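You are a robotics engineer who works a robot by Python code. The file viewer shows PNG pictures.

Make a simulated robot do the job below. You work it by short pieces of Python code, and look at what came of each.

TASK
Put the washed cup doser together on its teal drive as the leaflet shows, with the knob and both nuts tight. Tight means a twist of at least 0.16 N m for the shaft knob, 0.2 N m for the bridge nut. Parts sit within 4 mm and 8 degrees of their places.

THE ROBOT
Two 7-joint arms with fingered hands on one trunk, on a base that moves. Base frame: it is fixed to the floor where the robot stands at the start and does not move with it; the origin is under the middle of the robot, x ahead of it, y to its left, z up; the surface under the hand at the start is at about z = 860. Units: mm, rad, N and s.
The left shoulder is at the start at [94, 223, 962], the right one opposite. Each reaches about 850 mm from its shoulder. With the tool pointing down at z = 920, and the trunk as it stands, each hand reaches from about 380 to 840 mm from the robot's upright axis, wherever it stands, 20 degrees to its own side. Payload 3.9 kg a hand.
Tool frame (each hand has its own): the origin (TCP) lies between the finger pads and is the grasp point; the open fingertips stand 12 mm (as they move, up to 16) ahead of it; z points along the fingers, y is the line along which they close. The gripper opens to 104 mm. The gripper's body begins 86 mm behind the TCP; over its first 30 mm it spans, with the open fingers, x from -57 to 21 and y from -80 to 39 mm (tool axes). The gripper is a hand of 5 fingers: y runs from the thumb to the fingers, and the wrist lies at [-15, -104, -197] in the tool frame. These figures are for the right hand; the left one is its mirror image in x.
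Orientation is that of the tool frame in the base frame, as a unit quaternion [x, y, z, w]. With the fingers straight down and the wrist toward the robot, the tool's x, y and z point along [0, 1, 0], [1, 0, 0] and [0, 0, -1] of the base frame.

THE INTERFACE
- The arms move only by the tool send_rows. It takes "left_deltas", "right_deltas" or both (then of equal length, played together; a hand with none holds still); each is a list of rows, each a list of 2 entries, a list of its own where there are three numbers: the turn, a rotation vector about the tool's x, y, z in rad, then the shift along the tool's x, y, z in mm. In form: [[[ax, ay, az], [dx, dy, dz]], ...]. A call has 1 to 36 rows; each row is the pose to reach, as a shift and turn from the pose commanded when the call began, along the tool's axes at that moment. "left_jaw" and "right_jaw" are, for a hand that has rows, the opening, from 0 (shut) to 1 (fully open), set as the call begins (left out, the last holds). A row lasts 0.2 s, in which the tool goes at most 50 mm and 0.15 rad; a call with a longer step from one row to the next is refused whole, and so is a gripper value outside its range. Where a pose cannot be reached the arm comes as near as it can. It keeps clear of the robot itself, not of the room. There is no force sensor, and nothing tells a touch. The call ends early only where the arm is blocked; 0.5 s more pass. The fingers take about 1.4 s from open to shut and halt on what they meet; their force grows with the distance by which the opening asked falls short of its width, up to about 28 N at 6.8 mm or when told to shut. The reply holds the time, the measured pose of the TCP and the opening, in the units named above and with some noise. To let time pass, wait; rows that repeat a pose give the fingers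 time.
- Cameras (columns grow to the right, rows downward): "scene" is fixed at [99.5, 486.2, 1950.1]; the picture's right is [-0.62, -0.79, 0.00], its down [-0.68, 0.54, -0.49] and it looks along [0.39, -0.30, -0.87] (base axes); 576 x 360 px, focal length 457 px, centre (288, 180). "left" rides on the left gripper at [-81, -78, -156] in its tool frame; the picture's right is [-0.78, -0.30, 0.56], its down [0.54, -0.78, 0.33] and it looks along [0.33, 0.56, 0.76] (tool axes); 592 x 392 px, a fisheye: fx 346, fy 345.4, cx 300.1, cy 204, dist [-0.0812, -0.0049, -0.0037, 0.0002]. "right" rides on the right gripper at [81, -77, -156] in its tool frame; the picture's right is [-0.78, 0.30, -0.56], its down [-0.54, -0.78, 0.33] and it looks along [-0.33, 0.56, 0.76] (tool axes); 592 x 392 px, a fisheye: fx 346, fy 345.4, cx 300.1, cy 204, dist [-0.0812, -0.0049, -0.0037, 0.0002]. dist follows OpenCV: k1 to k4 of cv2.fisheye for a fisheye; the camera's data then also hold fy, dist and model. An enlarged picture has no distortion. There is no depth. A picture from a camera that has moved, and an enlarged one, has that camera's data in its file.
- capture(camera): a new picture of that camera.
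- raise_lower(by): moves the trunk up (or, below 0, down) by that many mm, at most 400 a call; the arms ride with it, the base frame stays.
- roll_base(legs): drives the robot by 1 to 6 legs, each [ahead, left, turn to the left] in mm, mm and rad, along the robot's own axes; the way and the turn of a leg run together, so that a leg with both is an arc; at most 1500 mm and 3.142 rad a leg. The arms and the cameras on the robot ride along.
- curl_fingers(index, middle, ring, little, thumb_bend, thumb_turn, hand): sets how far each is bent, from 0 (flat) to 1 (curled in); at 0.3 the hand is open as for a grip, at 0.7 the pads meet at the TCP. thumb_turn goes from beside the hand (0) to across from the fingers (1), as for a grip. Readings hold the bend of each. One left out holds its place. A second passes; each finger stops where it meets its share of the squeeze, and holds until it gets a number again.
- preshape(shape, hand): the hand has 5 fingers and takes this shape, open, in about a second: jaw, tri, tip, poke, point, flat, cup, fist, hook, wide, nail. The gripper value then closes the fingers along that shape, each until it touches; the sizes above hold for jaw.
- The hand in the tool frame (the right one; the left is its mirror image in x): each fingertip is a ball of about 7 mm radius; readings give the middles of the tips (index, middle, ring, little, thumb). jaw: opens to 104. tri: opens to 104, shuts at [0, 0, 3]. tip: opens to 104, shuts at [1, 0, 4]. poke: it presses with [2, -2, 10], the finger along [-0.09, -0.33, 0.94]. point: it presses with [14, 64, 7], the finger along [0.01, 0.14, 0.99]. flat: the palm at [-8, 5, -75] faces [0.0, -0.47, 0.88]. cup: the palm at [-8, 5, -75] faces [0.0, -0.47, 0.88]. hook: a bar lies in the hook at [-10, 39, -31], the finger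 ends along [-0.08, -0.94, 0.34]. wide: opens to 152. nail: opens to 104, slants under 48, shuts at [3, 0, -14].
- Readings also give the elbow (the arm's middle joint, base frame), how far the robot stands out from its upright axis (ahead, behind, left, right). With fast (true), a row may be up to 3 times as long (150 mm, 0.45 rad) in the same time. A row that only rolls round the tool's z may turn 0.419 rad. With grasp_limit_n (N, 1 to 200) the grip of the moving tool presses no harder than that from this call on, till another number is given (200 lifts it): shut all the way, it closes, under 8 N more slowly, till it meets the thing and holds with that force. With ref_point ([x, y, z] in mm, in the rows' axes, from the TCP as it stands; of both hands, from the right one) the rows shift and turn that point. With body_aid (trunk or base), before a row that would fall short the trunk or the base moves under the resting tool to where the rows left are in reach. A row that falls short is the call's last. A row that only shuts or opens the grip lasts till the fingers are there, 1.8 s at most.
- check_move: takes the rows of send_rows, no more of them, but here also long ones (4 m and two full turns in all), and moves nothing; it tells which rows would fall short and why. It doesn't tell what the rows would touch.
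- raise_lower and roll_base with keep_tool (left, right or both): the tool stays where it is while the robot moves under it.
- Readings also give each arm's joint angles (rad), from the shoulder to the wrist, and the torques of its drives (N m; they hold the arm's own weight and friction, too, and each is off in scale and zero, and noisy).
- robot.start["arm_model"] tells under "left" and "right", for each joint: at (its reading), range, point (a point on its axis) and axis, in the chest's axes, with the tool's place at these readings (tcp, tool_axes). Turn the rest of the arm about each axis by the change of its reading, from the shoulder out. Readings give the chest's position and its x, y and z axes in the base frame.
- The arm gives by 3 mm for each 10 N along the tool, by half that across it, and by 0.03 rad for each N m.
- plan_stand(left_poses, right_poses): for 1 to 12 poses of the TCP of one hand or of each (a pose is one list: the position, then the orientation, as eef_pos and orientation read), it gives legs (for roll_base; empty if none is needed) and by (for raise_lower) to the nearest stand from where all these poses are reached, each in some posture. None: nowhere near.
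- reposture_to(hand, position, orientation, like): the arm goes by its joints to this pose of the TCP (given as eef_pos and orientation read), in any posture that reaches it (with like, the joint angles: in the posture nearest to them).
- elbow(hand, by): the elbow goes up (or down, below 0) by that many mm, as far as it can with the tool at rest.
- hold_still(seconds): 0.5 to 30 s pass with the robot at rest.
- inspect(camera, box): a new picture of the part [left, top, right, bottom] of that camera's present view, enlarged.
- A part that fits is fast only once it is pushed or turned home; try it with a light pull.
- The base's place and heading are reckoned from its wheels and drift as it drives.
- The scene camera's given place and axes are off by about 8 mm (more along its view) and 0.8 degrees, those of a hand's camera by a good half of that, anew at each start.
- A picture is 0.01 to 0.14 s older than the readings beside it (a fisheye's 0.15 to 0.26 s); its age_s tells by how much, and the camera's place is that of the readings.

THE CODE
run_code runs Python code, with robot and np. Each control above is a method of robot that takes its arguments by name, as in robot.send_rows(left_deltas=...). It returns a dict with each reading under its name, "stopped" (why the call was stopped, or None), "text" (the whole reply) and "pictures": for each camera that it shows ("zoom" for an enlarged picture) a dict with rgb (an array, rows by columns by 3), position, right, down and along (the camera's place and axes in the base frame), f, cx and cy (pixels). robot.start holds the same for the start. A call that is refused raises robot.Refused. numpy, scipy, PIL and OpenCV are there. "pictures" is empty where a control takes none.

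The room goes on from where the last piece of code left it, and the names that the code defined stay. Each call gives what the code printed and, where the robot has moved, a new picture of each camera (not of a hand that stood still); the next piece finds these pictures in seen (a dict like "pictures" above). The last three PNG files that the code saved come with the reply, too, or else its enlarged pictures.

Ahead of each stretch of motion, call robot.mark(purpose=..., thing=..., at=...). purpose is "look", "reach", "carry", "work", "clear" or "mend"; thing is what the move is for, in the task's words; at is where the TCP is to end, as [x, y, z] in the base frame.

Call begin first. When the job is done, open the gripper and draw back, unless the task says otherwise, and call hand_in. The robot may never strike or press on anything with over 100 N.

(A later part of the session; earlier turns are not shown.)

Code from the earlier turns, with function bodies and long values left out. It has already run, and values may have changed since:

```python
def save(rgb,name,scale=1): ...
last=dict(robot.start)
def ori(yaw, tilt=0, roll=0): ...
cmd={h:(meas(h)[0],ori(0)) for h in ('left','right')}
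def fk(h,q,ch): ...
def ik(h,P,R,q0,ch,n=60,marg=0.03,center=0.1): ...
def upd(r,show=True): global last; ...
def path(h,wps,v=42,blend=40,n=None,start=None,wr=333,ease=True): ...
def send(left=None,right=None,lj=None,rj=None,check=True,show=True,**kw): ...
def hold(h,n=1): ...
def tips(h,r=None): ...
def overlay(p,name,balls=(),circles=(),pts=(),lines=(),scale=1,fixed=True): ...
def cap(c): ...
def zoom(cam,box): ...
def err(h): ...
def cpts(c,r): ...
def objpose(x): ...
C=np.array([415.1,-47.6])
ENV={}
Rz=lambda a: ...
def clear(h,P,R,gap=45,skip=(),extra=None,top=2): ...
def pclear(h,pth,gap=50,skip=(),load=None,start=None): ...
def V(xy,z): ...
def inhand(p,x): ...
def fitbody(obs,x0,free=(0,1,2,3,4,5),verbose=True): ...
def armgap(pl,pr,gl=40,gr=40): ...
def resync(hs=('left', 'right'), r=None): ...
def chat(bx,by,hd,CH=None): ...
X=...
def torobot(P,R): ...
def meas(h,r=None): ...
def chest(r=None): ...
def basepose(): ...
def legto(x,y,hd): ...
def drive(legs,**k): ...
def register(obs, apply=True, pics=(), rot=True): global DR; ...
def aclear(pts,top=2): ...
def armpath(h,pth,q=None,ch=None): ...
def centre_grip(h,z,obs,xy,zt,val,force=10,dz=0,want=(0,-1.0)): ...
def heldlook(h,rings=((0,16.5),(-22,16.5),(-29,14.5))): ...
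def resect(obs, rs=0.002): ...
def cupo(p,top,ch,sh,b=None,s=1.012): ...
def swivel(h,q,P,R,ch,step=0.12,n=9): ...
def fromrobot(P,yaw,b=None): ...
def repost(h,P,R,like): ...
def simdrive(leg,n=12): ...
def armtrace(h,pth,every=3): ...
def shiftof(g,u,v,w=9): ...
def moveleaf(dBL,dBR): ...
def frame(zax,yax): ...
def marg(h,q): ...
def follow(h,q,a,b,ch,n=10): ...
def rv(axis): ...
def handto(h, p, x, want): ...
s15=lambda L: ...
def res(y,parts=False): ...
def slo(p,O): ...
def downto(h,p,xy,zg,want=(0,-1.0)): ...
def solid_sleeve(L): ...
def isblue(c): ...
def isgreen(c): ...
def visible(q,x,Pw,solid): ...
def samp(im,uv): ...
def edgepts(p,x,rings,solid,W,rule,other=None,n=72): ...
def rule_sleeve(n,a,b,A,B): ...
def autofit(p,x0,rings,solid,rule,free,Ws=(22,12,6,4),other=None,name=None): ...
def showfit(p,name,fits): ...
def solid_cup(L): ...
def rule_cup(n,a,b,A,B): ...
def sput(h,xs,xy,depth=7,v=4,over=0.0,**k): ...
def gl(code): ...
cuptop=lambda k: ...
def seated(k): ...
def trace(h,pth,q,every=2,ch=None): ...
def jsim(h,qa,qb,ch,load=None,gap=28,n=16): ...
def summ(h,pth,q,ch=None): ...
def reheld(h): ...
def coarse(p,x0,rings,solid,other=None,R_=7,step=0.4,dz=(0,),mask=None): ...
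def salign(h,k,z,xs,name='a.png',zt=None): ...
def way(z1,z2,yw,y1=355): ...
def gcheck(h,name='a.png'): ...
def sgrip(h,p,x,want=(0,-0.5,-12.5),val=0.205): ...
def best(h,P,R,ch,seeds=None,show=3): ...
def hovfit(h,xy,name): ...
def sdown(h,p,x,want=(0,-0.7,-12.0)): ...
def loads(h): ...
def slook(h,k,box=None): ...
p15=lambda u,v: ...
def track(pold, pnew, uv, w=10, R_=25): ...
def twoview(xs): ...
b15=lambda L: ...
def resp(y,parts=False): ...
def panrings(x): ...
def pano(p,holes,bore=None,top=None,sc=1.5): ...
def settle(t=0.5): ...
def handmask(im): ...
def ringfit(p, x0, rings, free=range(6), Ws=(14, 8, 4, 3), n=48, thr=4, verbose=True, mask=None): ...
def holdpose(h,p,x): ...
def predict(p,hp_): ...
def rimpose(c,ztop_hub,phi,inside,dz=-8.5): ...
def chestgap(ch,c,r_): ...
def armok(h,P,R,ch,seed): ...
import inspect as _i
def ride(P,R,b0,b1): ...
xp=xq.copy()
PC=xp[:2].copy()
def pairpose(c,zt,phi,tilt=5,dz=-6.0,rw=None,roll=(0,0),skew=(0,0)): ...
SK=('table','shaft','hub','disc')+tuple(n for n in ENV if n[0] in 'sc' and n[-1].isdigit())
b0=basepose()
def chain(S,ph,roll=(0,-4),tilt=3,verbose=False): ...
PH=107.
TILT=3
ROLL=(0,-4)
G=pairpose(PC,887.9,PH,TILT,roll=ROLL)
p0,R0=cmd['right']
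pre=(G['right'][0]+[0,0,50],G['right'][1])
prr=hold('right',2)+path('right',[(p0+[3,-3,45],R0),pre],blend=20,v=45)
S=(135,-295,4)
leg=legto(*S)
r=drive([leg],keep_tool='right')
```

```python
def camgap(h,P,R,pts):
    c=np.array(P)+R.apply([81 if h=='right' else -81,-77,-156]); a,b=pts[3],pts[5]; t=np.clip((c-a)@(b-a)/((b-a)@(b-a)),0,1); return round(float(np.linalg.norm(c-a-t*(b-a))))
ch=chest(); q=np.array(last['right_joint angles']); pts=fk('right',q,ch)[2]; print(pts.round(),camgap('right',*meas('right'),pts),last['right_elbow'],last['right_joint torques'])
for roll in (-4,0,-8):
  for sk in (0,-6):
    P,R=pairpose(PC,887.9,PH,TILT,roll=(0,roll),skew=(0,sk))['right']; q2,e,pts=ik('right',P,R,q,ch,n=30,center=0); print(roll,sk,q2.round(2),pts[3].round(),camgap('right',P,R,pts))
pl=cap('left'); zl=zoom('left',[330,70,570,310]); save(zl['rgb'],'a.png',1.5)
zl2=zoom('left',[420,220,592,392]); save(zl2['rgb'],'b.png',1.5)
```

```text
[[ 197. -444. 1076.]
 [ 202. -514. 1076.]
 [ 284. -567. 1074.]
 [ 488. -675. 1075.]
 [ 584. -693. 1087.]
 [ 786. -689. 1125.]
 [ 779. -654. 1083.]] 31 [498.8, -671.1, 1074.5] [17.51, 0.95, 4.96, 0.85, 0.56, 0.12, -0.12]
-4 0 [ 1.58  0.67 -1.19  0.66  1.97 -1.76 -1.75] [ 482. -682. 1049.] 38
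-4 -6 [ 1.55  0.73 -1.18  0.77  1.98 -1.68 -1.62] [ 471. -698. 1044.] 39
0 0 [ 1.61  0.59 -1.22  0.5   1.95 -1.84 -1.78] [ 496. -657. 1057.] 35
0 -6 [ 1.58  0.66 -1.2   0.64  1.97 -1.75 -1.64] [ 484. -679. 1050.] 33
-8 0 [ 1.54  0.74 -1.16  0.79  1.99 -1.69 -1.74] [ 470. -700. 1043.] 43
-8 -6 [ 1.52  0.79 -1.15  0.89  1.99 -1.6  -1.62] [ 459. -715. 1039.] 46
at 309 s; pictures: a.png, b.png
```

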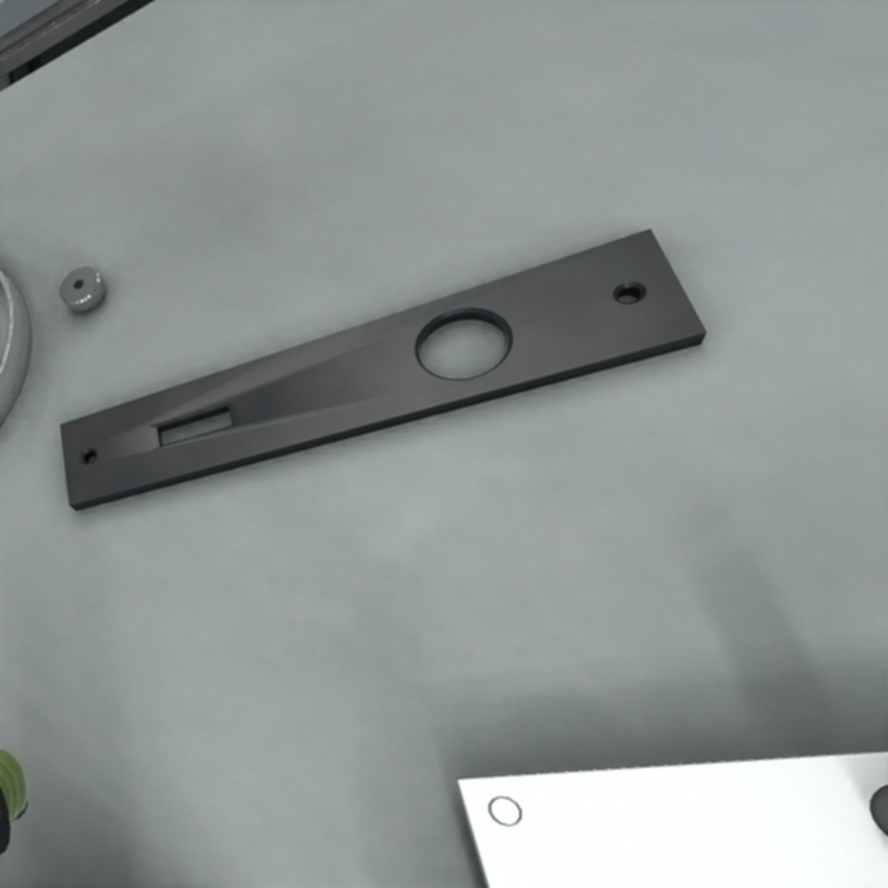

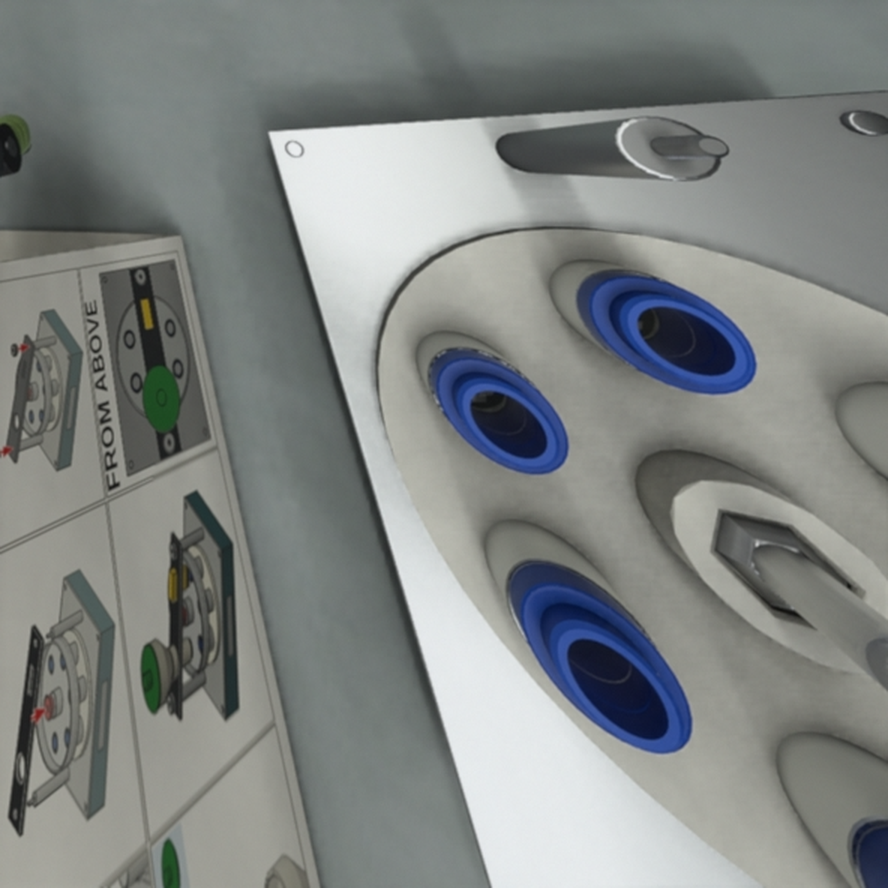

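```python
print({k:np.round(v,1).tolist() for k,v in X.items()})
obs=[(zl,V((380.9,-360.2),869.6),629/1.5,292/1.5),(zl,V((614.9,-380.4),869.6),89/1.5,456/1.5),(zl,V((437.6,-365.1),869.6),464/1.5,343/1.5),(zl,X['sFR'],505/1.5,811/1.5),(zl,X['nutR'],79/1.5,285/1.5),(zl2,X['studR'],713/1.5,147/1.5)]
register(obs,apply=False)
P,R=pairpose(PC,887.9,PH,TILT,roll=(0,-6),skew=(0,-3))['right']
for q2,pts in swivel('right',q,P,R,ch): print(q2.round(1),pts[3].round(),camgap('right',P,R,pts),aclear(pts,1))
```

```text
{'sFL': [514.1, 68.4, 915.4], 'sNL': [337.1, 83.6, 915.5], 'sNR': [316.8, -163.2, 915.5], 'shaft': [415.0, -47.5, 993.6], 'studL': [424.9, 70.0, 1029.0], 'studR': [404.9, -165.1, 1029.0], 'red': [734.3, -232.3, 874.3], 'nutL': [790.3, 338.9, 875.4], 'nutR': [595.5, -491.6, 875.4], 'cupB': [681.5, 328.8, 891.1], 'cupC': [688.5, 428.5, 891.0], 'cupD': [646.5, 523.6, 891.1], 'b1': [590.9, 438.7, 895.1], 'b3': [352.2, -274.3, 895.2], 'panhub': [770.9, -449.9, 889.5], 'leafBL': [613.2, 286.7, 863.3], 'leafBR': [579.3, -129.7, 863.1], 'funnel': [821.1, 442.2, 997.4], 'brhole': [380.9, -360.2, 869.6], 'dh0': [463.6, 233.1, 868.3], 'dh1': [419.6, 192.7, 868.3], 'dh2': [362.0, 210.5, 868.3], 'dh3': [348.7, 269.4, 868.3], 'dh4': [450.7, 291.9, 868.3], 'hub': [406.0, 251.3, 888.2], 'sFR': [493.2, -178.0, 915.6], 'b2': [620.8, -218.8, 895.0], 'cupE': [530.8, -275.5, 891.1], 'brround': [437.6, -365.1, 869.6], 'tl0': [442.9, 235.8, 930.0], 'tl1': [444.4, 254.3, 929.5], 'tl4': [368.8, 250.7, 931.1], 'tr0': [547.9, -242.9, 1027.6], 'tr1': [557.7, -257.2, 1028.4], 'tr4': [491.0, -292.1, 1029.1], 'cupF': [840.2, -177.9, 891.1], 'footR': [770.3, -144.9, 861.5], 'brhole2': [614.9, -380.4, 869.6]}
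shift at marks [-1.06  2.84] turn 0.26 res [[-0.1, -0.5], [-0.2, -0.5], [0.1, -0.1], [0.0, -0.3], [-0.1, 1.0], [0.2, 0.4]]
[ 1.5  0.7 -1.1  0.8  2.  -1.7 -1.7] [ 471. -699. 1041.] 40 [(60, 'wall')]
[ 1.5  0.7 -1.   0.8  1.8 -1.7 -1.7] [ 472. -693. 1028.] 35 [(60, 'wall')]
[ 1.4  0.7 -0.8  0.8  1.7 -1.8 -1.6] [ 475. -685. 1015.] 30 [(60, 'wall')]
[ 1.4  0.6 -0.6  0.8  1.6 -1.9 -1.6] [ 478. -675. 1003.] 26 [(60, 'wall')]
[ 1.3  0.6 -0.5  0.8  1.4 -1.9 -1.6] [ 482. -664.  993.] 22 [(60, 'wall')]
[ 1.3  0.5 -0.3  0.8  1.3 -2.  -1.7] [ 485. -653.  986.] 21 [(60, 'wall')]
[ 1.6  0.7 -1.3  0.8  2.1 -1.6 -1.7] [ 470. -702. 1055.] 45 [(60, 'wall')]
[ 1.7  0.8 -1.5  0.8  2.2 -1.6 -1.7] [ 469. -704. 1070.] 49 [(60, 'wall')]
[ 1.7  0.8 -1.7  0.8  2.4 -1.6 -1.8] [ 469. -704. 1084.] 54 [(60, 'wall')]
[ 1.8  0.7 -1.9  0.8  2.5 -1.5 -1.8] [ 470. -702. 1098.] 58 [(60, 'wall')]
[ 1.9  0.7 -2.   0.8  2.6 -1.5 -1.9] [ 471. -698. 1112.] 62 [(60, 'wall')]
[ 1.9  0.7 -2.2  0.8  2.8 -1.5 -1.9] [ 473. -692. 1125.] 65 [(60, 'wall')]
[ 2.   0.7 -2.3  0.8  2.8 -1.4 -1.9] [ 474. -688. 1132.] 67 [(60, 'wall')]
at 309 s; pictures: none, as the robot has not moved
```

```python
register(obs,pics=(pl,)); resync(('right',))
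ROLL=(0,-5); SKEW=(0,-2)
G=pairpose(PC,887.9,PH,TILT,roll=ROLL,skew=SKEW)
PRE={h:(G[h][0]+[0,0,27],G[h][1]) for h in G}
robot.mark(purpose='reach',thing='pan',at=torobot(*PRE['left'])[0].tolist())
r=upd(robot.elbow(hand='right',by=45)); print(r['right_elbow'])
pl_=path('left',[(PRE['left'][0]+[-8,8,50],PRE['left'][1]),PRE['left']],v=45,blend=35)
pr_=path('right',[PRE['right']],n=len(pl_))
print(summ('left',pl_,last['left_joint angles']),summ('right',pr_,last['right_joint angles'])); pclear('left',pl_,30); armgap(pl_,pr_,30,30)
```

```text
shift at marks [-1.06  2.84] turn 0.26 res [[-0.1, -0.5], [-0.2, -0.5], [0.1, -0.1], [0.0, -0.3], [-0.1, 1.0], [0.2, 0.4]]
clock 310.7 stopped None base [145.8, -291.8, 0.085] chest [157.0, -293.0, 1082.5]
left [ 592.86 -222.23 1082.7 ] err [-0.66 -2.14 -2.3 ] [ 0.01 -0.11 -0.53] gap 44.3 q [ 2.12  0.58 -1.5   1.61  2.14 -1.22 -0.32]
right [ 753.1  -572.39  931.6 ] err [-0.1  0.1  0.5] [0. 0. 0.] gap 46.3 q [ 1.86  0.66 -1.8   0.62  2.45 -1.71 -1.81]
[496.7, -670.7, 1118.5]
(array([ 1.8 , -0.01, -1.66,  1.04,  1.95, -0.88, -0.4 ]), array([ 494.,  -65., 1107.]), 0, (52, 'shaft', 9), np.float64(1.2)) (array([ 1.83,  0.73, -1.81,  0.73,  2.44, -1.6 , -1.79]), array([ 474., -694., 1105.]), 0, (44, 'wall', 0), np.float64(1.7))
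left 10 rows, clear [(36.8, 'table', 9), (66.0, 'bridge', 9), (95.5, 'leaf', 4), (98.7, 'nutR', 9)]
hands apart (89, 9) 10
at 311 s; pictures: scene
```

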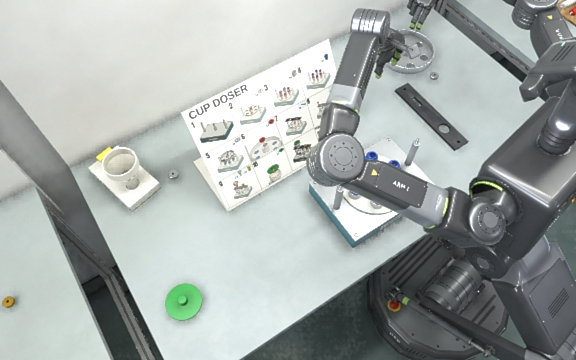

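```python
r=send(left=pl_+pl_[-1:],right=pr_+pr_[-1:],lj=0.25,rj=0.25)
zl=zoom('left',[170,100,430,360]); zr=zoom('right',[140,70,420,350])
for p,n in ((zl,'a.png'),(zr,'b.png')):
    overlay(p,n,lines=panrings(xp)[-6:],circles=[(V(xp[:2],885),87),(V(xp[:2],887.5),17.85)],pts=list(tips('left')[[0,1,4]])+list(tips('right')[[0,1,4]]),scale=1.5)
```

```text
clock 313.9 stopped None base [145.8, -291.8, 0.085] chest [158.9, -293.3, 1079.8]
left [ 698.71 -419.1   907.1 ] err [-1.03 -1.57 -1.8 ] [ 0.01 -0.14 -0.73] gap 27.5 q [ 1.8  -0.02 -1.65  1.05  1.95 -0.89 -0.4 ]
right [ 748.93 -583.87  909.4 ] err [-0.8  -2.81  0.5 ] [-0.23  0.17  0.13] gap 27.5 q [ 1.87  0.73 -1.85  0.74  2.47 -1.61 -1.79]
at 314 s; pictures: scene, right, left, a.png, b.png
```

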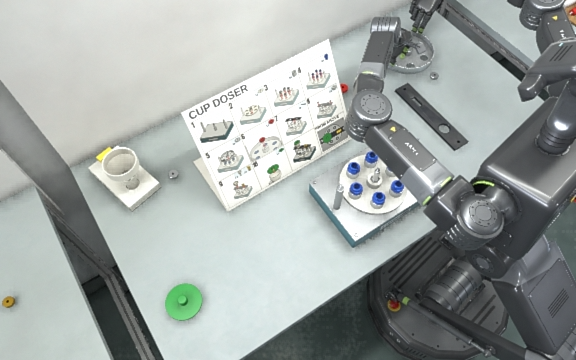

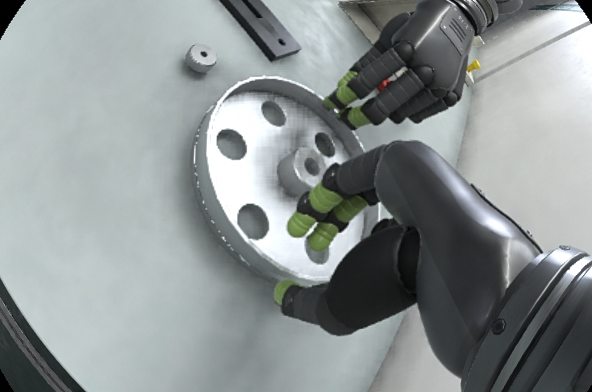

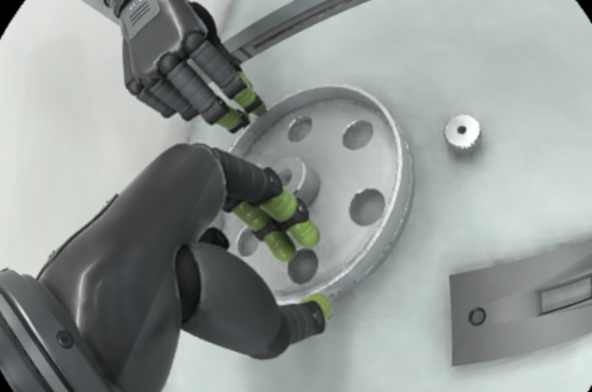

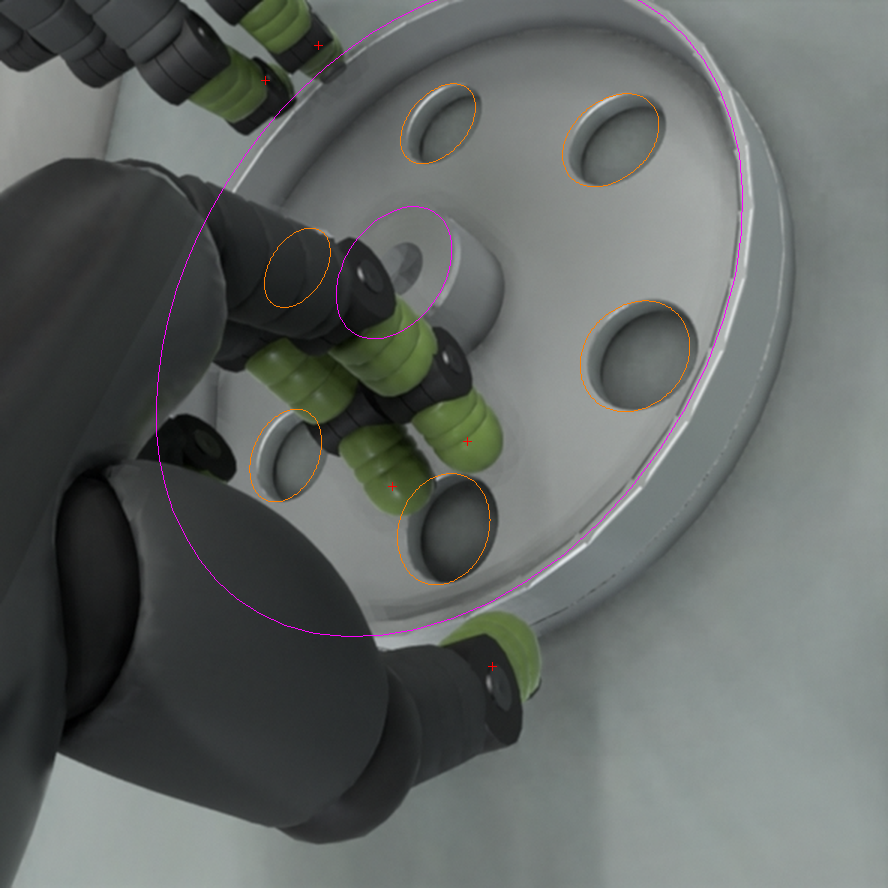

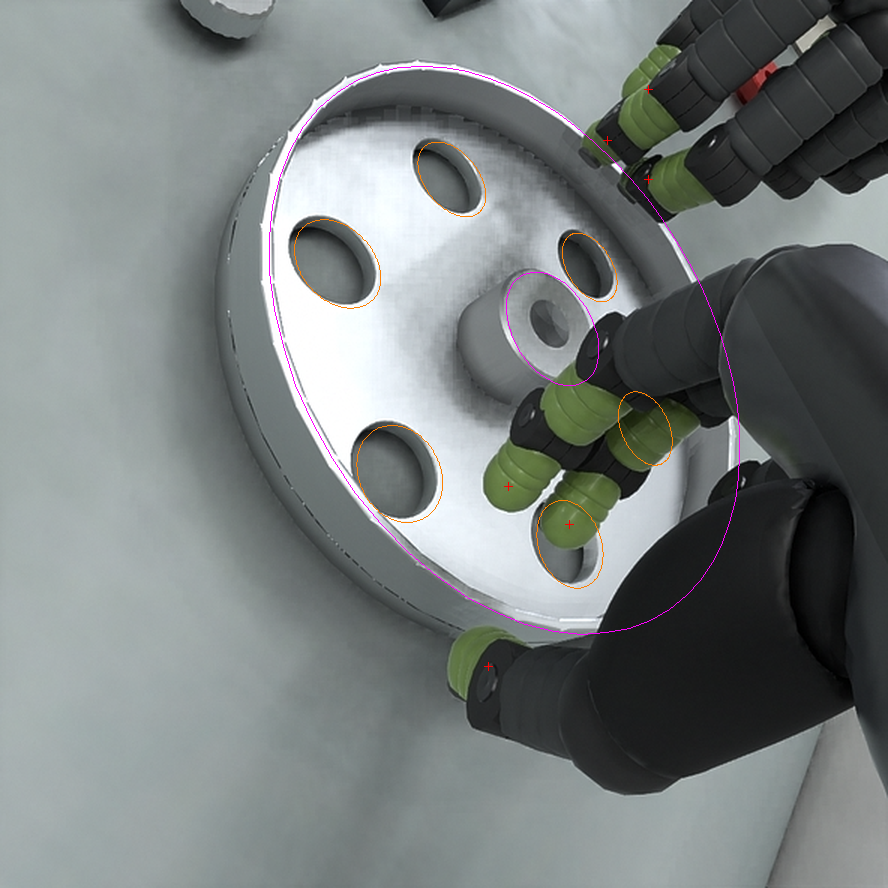

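```python
HR=lambda ks:[((60*np.cos(np.radians(60*k)),60*np.sin(np.radians(60*k)),-21),13.16) for k in ks]
ol=pano(zl,{4:(402,481,83,163),3:(567,665,92,187),2:(586,697,299,411),1:(405,497,472,585)})
xl,_=fitbody(ol,xp,free=(0,1,2,5)); xl2,_=fitbody(ol,xp,free=(0,1,5))
o_r=pano(zr,{2:(413,484,138,213),3:(289,376,215,304),4:(None,439,421,518),1:(558,613,229,297)})
xr,_=fitbody(o_r,xp,free=(0,1,2,5)); xr2,_=fitbody(o_r,xp,free=(0,1,5))
xb,_=fitbody(ol+o_r,xp,free=(0,1,2,5))
print(tips('left').round(1),tips('right').round(1))
```

```text
fit [ 723.39 -499.12  887.51    0.      0.     28.2 ] res [[2, -1, 0, 0], [0, 0, 0, -1], [1, 0, 0, 0], [-1, 0, 1, 0]]
fit [ 723.22 -498.89  887.9     0.      0.     28.22] res [[1, -1, 0, 0], [0, 0, 0, -1], [1, 0, 0, 0], [-1, 0, 1, 0]]
fit [ 722.95 -499.22  887.72    0.      0.     28.16] res [[0, -2, 0, 0], [0, 0, 0, 0], [0, 0, 0, 0], [0, 0, 0, 0]]
fit [ 722.94 -499.4   887.9     0.      0.     28.15] res [[0, -2, 0, 0], [0, 0, 0, 0], [0, 0, 0, 0], [0, 0, 0, 0]]
fit [ 723.16 -499.04  887.66    0.      0.     28.17] res [[2, -1, 0, 0], [1, 0, 0, -1], [1, 1, 0, 0], [-1, 0, 1, 0], [1, -1, 0, 0], [1, 1, 1, 0], [0, 0, 0, 0], [1, 1, 0, 0]]
[[ 695.7 -441.2  903.3]
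 [ 713.6 -436.2  903.8]
 [ 719.7 -402.6  961.7]
 [ 730.1 -397.9  967.7]
 [ 693.4 -398.8  903.1]] [[ 734.9 -567.   904.7]
 [ 752.1 -562.6  906.9]
 [ 770.7 -588.5  965.9]
 [ 782.3 -586.   973.7]
 [ 753.8 -604.1  905.4]]
at 314 s; pictures: none, as the robot has not moved
```

```python
xp=xb.copy(); PC=xp[:2].copy()
G=pairpose(PC,xp[2],PH,TILT,dz=-6.8,roll=ROLL,skew=SKEW)
robot.mark(purpose='reach',thing='pan',at=torobot(*G['left'])[0].tolist())
T_={h:(G[h][0]-err(h)*[0.8,0.8,0.6],G[h][1]) for h in G}
r=send(left=path('left',[T_['left']],n=5)+[T_['left']],right=path('right',[T_['right']],n=5)+[T_['right']])
for h in G: print(h,'off',G[h][1].inv().apply(meas(h)[0]-G[h][0]).round(1),tips(h)[[0,1,4]].round(1).tolist(),np.linalg.norm(tips(h)[[0,1,4],:2]-PC,axis=1).round(1))
LB=[200,110,480,390]; RB=[112,110,392,390]
zl=zoom('left',LB); zr=zoom('right',RB)
for p,n in ((zl,'a.png'),(zr,'b.png')):
    overlay(p,n,lines=panrings(xp)[-6:],circles=[(V(xp[:2],885),87),(V(xp[:2],887.5),17.85)],pts=list(tips('left')[[0,1,4]])+list(tips('right')[[0,1,4]]),scale=1.5)
```

```text
clock 315.4 stopped None base [145.8, -291.8, 0.085] chest [158.8, -293.3, 1079.8]
left [ 696.61 -419.19  882.1 ] err [-2.38 -3.17  0.16] [-0.01 -0.03 -0.74] gap 27.5 q [ 1.76 -0.01 -1.67  1.07  1.92 -0.85 -0.4 ]
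right [ 748.95 -580.17  879.2 ] err [ 0.15 -1.62 -1.36] [-0.13  0.3   0.13] gap 27.5 q [ 1.81  0.74 -1.83  0.77  2.46 -1.55 -1.81]
left off [-2.   1.4 -1.2] [[693.6, -441.3, 878.4], [711.5, -436.3, 878.8], [691.3, -398.8, 878.1]] [ 64.9  63.8 105.1]
right off [-0.8  0.3  1.8] [[734.9, -563.3, 874.6], [752.1, -558.9, 876.7], [753.8, -600.4, 875.2]] [ 65.3  66.5 105.9]
at 315 s; pictures: scene, right, left, a.png, b.png
```

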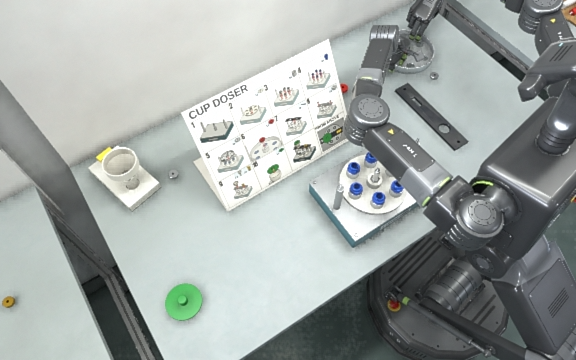

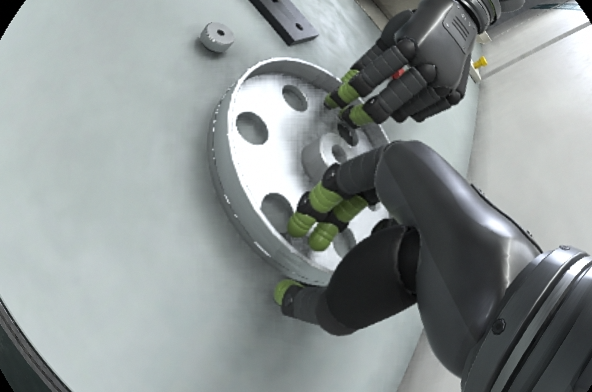

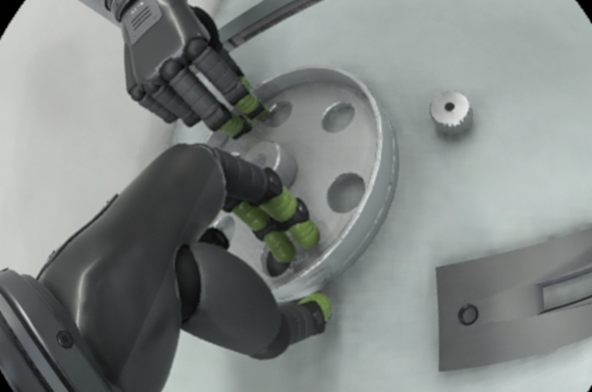

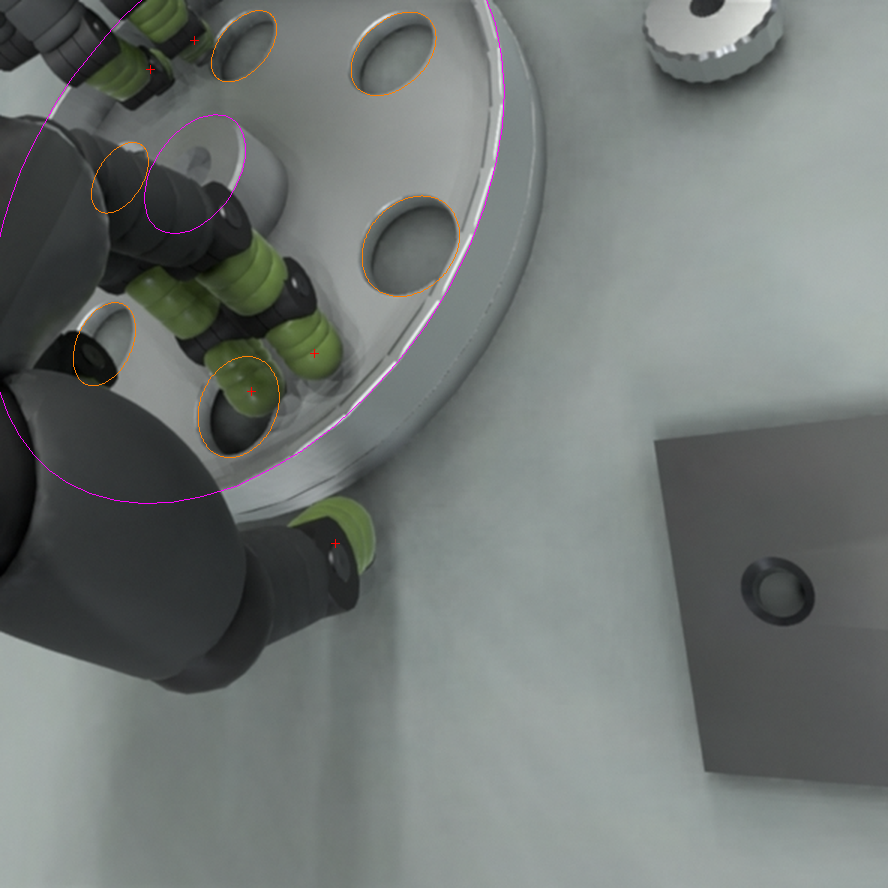

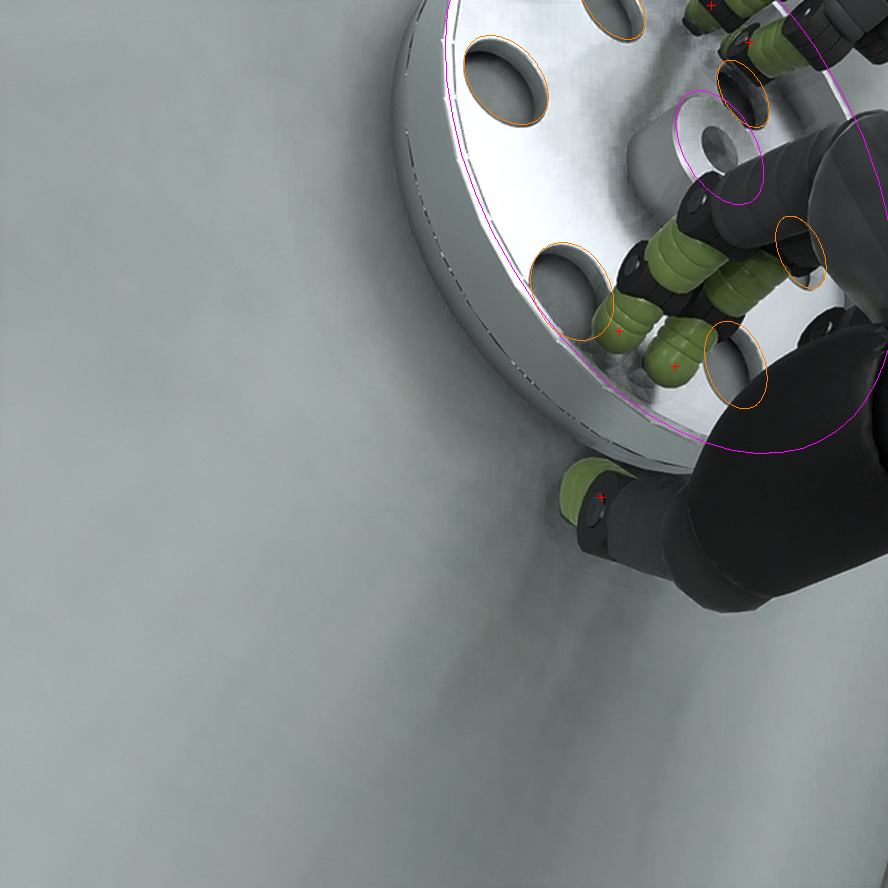

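```python
wl=(cmd['left'][0]+[1.2,1.2,-2.8],cmd['left'][1])
r=send(left=[wl]*5,right=hold('right',5),lj=0,rj=0,grasp_limit_n=16,check=False)
def st():
    for h in ('left','right'): print(h,meas(h)[0].round(1),'err',err(h).round(1),'gap',last[h+'_finger_gap'],np.array(last[h+'_fingertips'])[[0,1,4]].tolist(),'z',tips(h)[[0,1,4],2].round(1),last[h+'_joint torques'])
st()
zl=zoom('left',[200,60,480,340]); zr=zoom('right',[150,50,430,330])
for p,n in ((zl,'a.png'),(zr,'b.png')):
    overlay(p,n,lines=panrings(xp)[-6:],circles=[(V(xp[:2],885),87),(V(xp[:2],887.5),17.85)],scale=1.5)
```

```text
clock 316.9 stopped None base [145.8, -291.8, 0.085] chest [157.4, -293.8, 1080.1]
left [ 698.21 -420.2   879.2 ] err [-1.98 -5.38  0.06] [-0.23 -0.06 -0.74] gap 0.8 q [ 1.75 -0.01 -1.66  1.06  1.92 -0.85 -0.41]
right [ 748.75 -580.37  879.5 ] err [-0.05 -1.82 -1.06] [-0.03  0.42  0.14] gap 2.4 q [ 1.81  0.74 -1.83  0.76  2.46 -1.56 -1.81]
left [ 698.2 -420.2  879.2] err [-2.  -5.4  0.1] gap 0.8 [[-9.2, 5.1, 3.7], [8.4, 4.9, 4.1], [-0.1, -10.8, 3.4]] z [875.8 875.4 875.2] [23.16, 0.54, 3.81, -0.16, -0.14, 0.44, -0.03]
right [ 748.8 -580.4  879.5] err [-0.  -1.8 -1.1] gap 2.4 [[7.9, 5.0, 3.4], [-8.3, 5.4, 3.9], [0.0, -8.9, 2.3]] z [875.8 876.6 876.7] [16.09, -0.54, 5.07, -1.24, 0.34, 0.21, -0.08]
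at 317 s; pictures: scene, right, left, a.png, b.png
```

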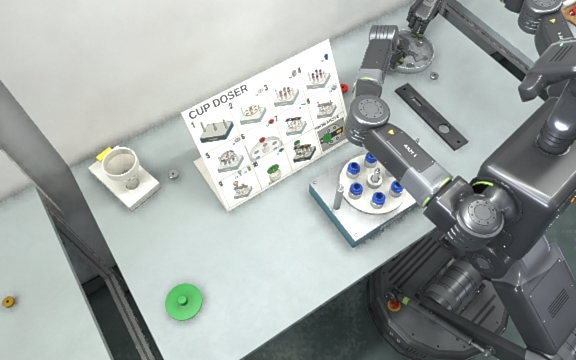

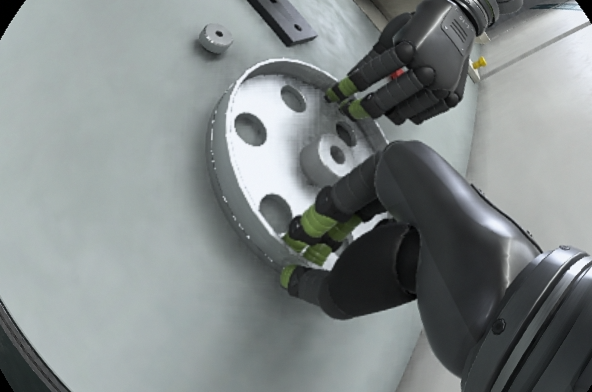

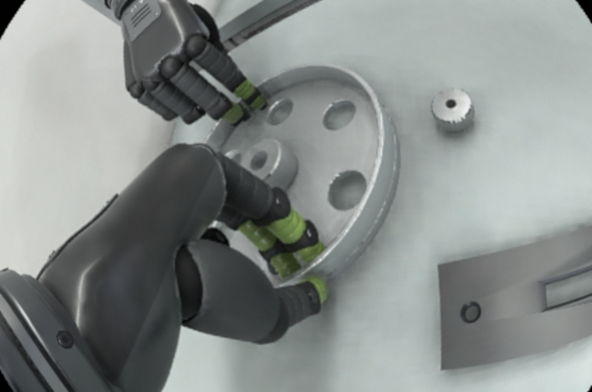

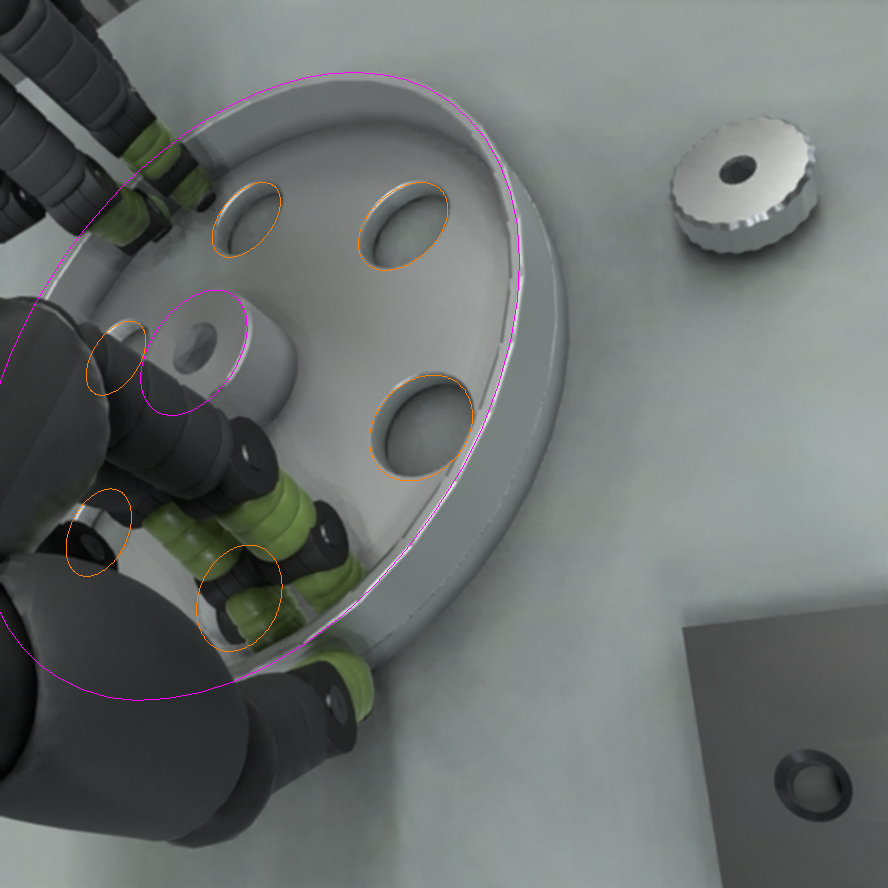

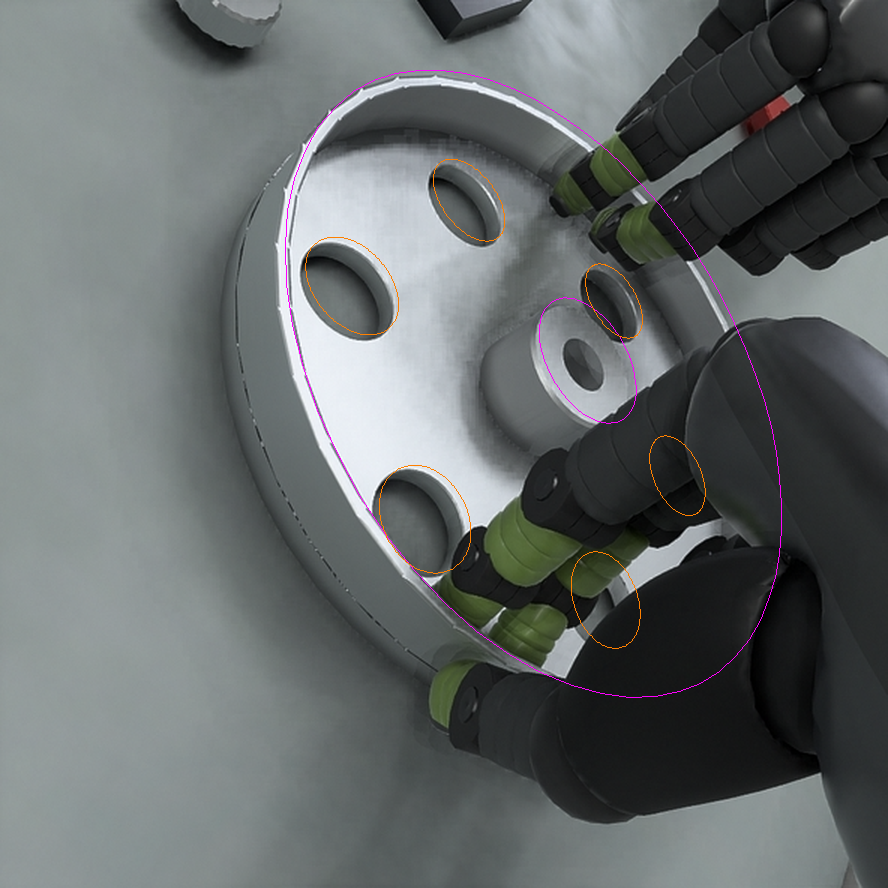

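```python
LB=[200,60,480,340]; RB=[150,50,430,330]
RL=HR((2,3,4))+[((0,0,0),7.48)]; RR=HR((2,3,4))+[((0,0,0),7.48)]
def panlook(xl,xr,name=True,Ws=(14,8,4,3),pics=None):
    zl,zr=pics or (zoom('left',LB),zoom('right',RB)); o=[]
    for p,x,rg,n in ((zl,xl,RL,'a.png'),(zr,xr,RR,'b.png')):
        x,ob=ringfit(p,x,rg,Ws=Ws); o.append(x)
        if name: overlay(p,n,lines=[objpose(x)[0]+objpose(x)[1].apply(cpts(c,r_)) for c,r_ in HR(range(6))+[((0,0,0),7.48),((0,0,-2.9),87)]],scale=1.5)
    return zl,zr,o[0],o[1]
zl0,zr0,xl0,xr0=panlook(xp,xp,False,pics=(zl,zr)); HPL=holdpose('left',zl0,xl0); HPR=holdpose('right',zr0,xr0)
G0={h:cmd[h] for h in cmd}
robot.mark(purpose='carry',thing='pan',at=torobot(G0['left'][0]+[0,0,12],G0['left'][1])[0].tolist())
W={h:(G0[h][0]+[0,0,13],G0[h][1]) for h in G0}
r=send(left=path('left',[W['left']],n=3,ease=False)+[W['left']],right=path('right',[W['right']],n=3,ease=False)+[W['right']],show=False); st()
p1=(zoom('left',LB),zoom('right',RB)); t1=last['clock']
settle(0.8); p2=(zoom('left',LB),zoom('right',RB)); t2=last['clock']; st()
for pp,t in ((p1,t1),(p2,t2)):
    print(t); a,b,xl,xr=panlook(predict(pp[0],HPL),predict(pp[1],HPR),pics=pp,Ws=(22,14,8,4,3)); print('  pred',predict(pp[0],HPL)[:3],predict(pp[1],HPR)[:3])
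```

```text
fit [ 723.33 -500.76  886.46    0.06    0.     27.84] [(48, 0.1), (48, 0.2), (48, 0.5), (46, 0.1)]
fit [ 723.2  -497.93  884.48   -0.14    0.08   27.96] [(48, 0.1), (48, 0.1), (46, 0.1), (48, 0.1)]
left [ 700.4 -418.6  891. ] err [ 0.2 -3.8 -1.1] gap 0.0 [[-8.5, 1.2, 3.1], [9.6, 1.3, 3.1], [-1.6, -5.3, 2.4]] z [888.  888.  888.3] [26.59, -0.32, 6.25, -0.04, 0.5, 1.82, 0.07]
right [ 747.1 -580.5  893.2] err [-1.8 -1.9 -0.4] gap 0.4 [[7.8, 1.0, 2.7], [-7.5, 2.4, 2.7], [0.1, -5.3, 1.3]] z [889.9 891.2 891.6] [19.14, -1.79, 7.08, -0.75, 1.31, -0.02, 0.02]
left [ 700.3 -418.8  891. ] err [ 0.1 -4.  -1.1] gap 0.0 [[-7.6, 1.1, 3.0], [8.2, 1.3, 3.5], [-0.8, -5.6, 1.5]] z [888.1 887.6 889.2] [26.61, -0.16, 6.28, -0.31, 0.52, 1.72, 0.04]
right [ 747.1 -580.4  893.3] err [-1.7 -1.8 -0.3] gap 0.5 [[7.8, 1.0, 2.7], [-7.5, 2.4, 2.7], [0.1, -5.3, 1.3]] z [890.  891.4 891.7] [18.66, -2.46, 7.76, -0.82, 1.29, -0.01, -0.01]
318.3
fit [ 725.81 -500.27  895.29    0.13   -0.54   26.87] [(48, 0.3), (48, 0.2), (44, 0.3), (47, 0.2)]
fit [ 722.93 -498.48  896.27   -0.69    0.71   27.11] [(48, 0.2), (48, 0.1), (48, 0.1), (48, 0.1)]
  pred [ 726.2  -499.11  897.97] [ 722.38 -498.28  898.23]
319.1
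fit [ 724.92 -500.22  895.5    -0.32    0.09   27.02] [(48, 0.3), (48, 0.2), (42, 0.2), (47, 0.2)]
fit [ 722.64 -498.21  895.65   -0.98    1.24   27.34] [(47, 0.0), (48, 0.0), (48, 0.1), (48, 0.1)]
  pred [ 726.11 -499.29  898.09] [ 722.4  -498.22  898.32]
at 319 s; pictures: scene, right, left, a.png, b.png
```

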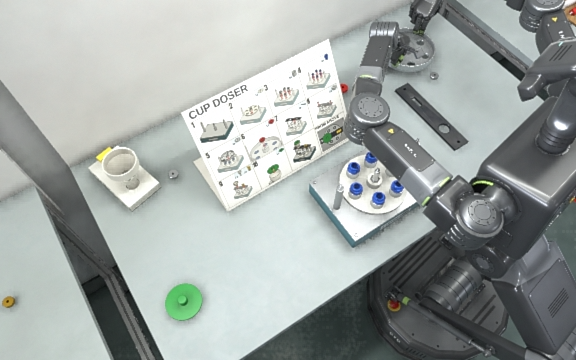

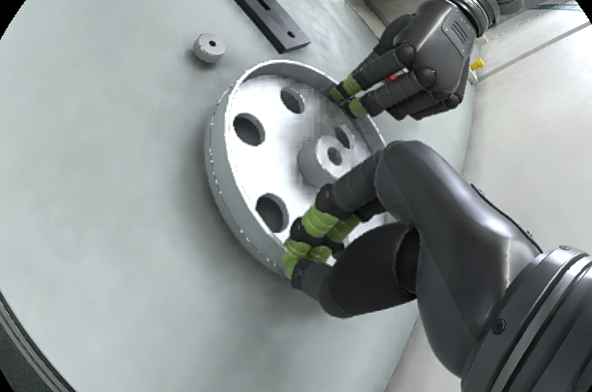

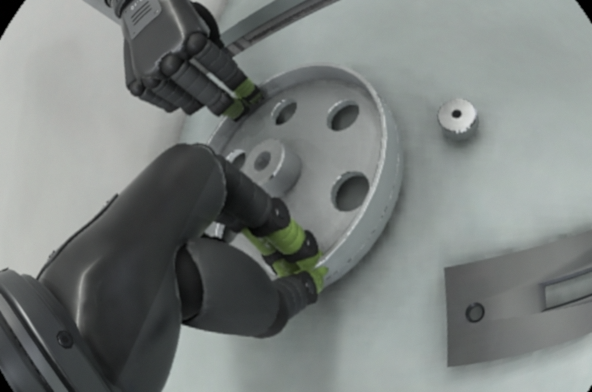

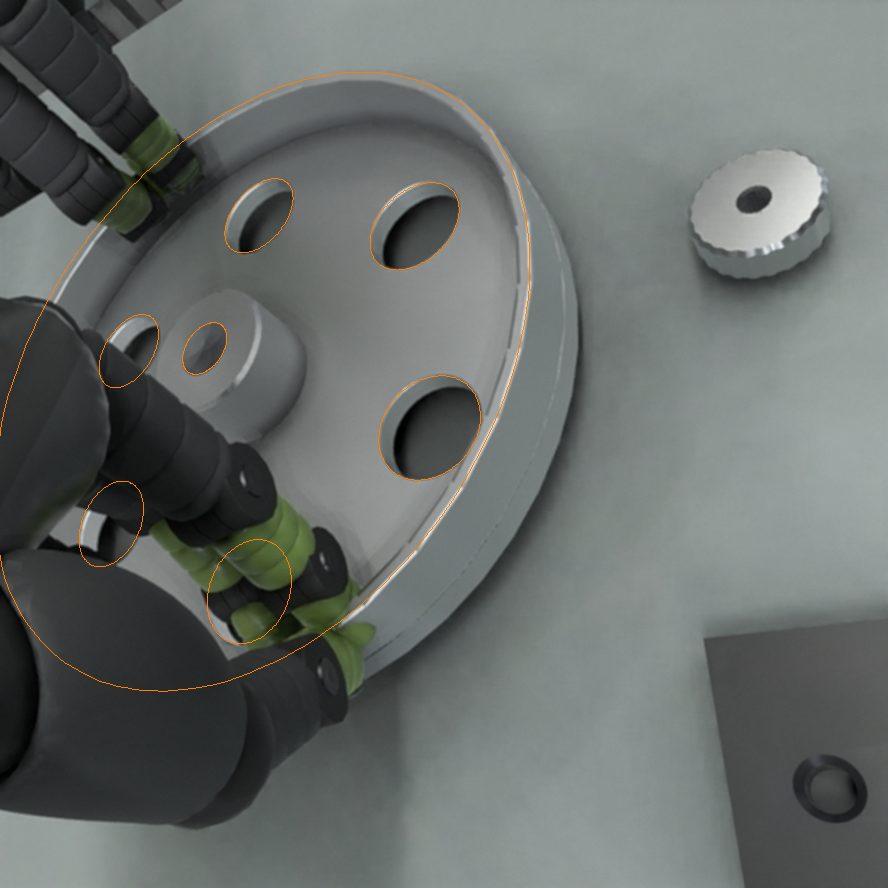

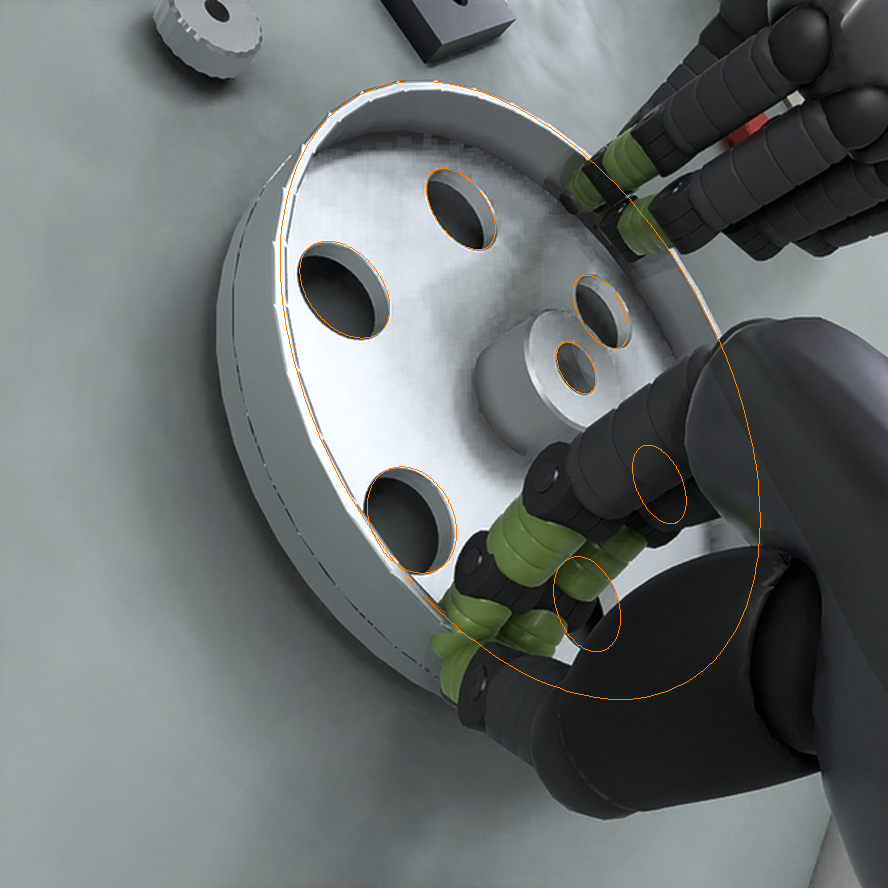

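```python
zl,zr,xl,xr=panlook(xl,xr,False); print(predict(zl,HPL)[:3],predict(zr,HPR)[:3], zl.get('age_s'))
print(np.abs(zl['rgb'].astype(float)-p2[0]['rgb']).mean(),np.abs(zr['rgb'].astype(float)-p2[1]['rgb']).mean())
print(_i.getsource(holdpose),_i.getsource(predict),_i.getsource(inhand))
```

```text
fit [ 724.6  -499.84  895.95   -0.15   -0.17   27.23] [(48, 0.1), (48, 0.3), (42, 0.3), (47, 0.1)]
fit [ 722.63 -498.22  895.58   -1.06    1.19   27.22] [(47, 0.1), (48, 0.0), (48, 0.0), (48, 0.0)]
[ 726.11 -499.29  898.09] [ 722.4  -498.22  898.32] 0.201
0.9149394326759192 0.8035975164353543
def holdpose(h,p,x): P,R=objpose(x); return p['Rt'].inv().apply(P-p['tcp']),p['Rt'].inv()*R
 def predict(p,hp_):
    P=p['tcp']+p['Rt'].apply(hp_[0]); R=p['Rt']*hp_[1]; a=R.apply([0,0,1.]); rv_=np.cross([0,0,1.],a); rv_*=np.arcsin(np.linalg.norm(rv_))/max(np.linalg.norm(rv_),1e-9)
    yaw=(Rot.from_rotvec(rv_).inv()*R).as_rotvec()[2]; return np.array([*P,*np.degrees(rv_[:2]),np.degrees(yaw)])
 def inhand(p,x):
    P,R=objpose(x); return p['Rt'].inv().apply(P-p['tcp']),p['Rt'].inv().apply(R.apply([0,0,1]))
at 319 s; pictures: 767_zoom.png, 768_zoom.png
```

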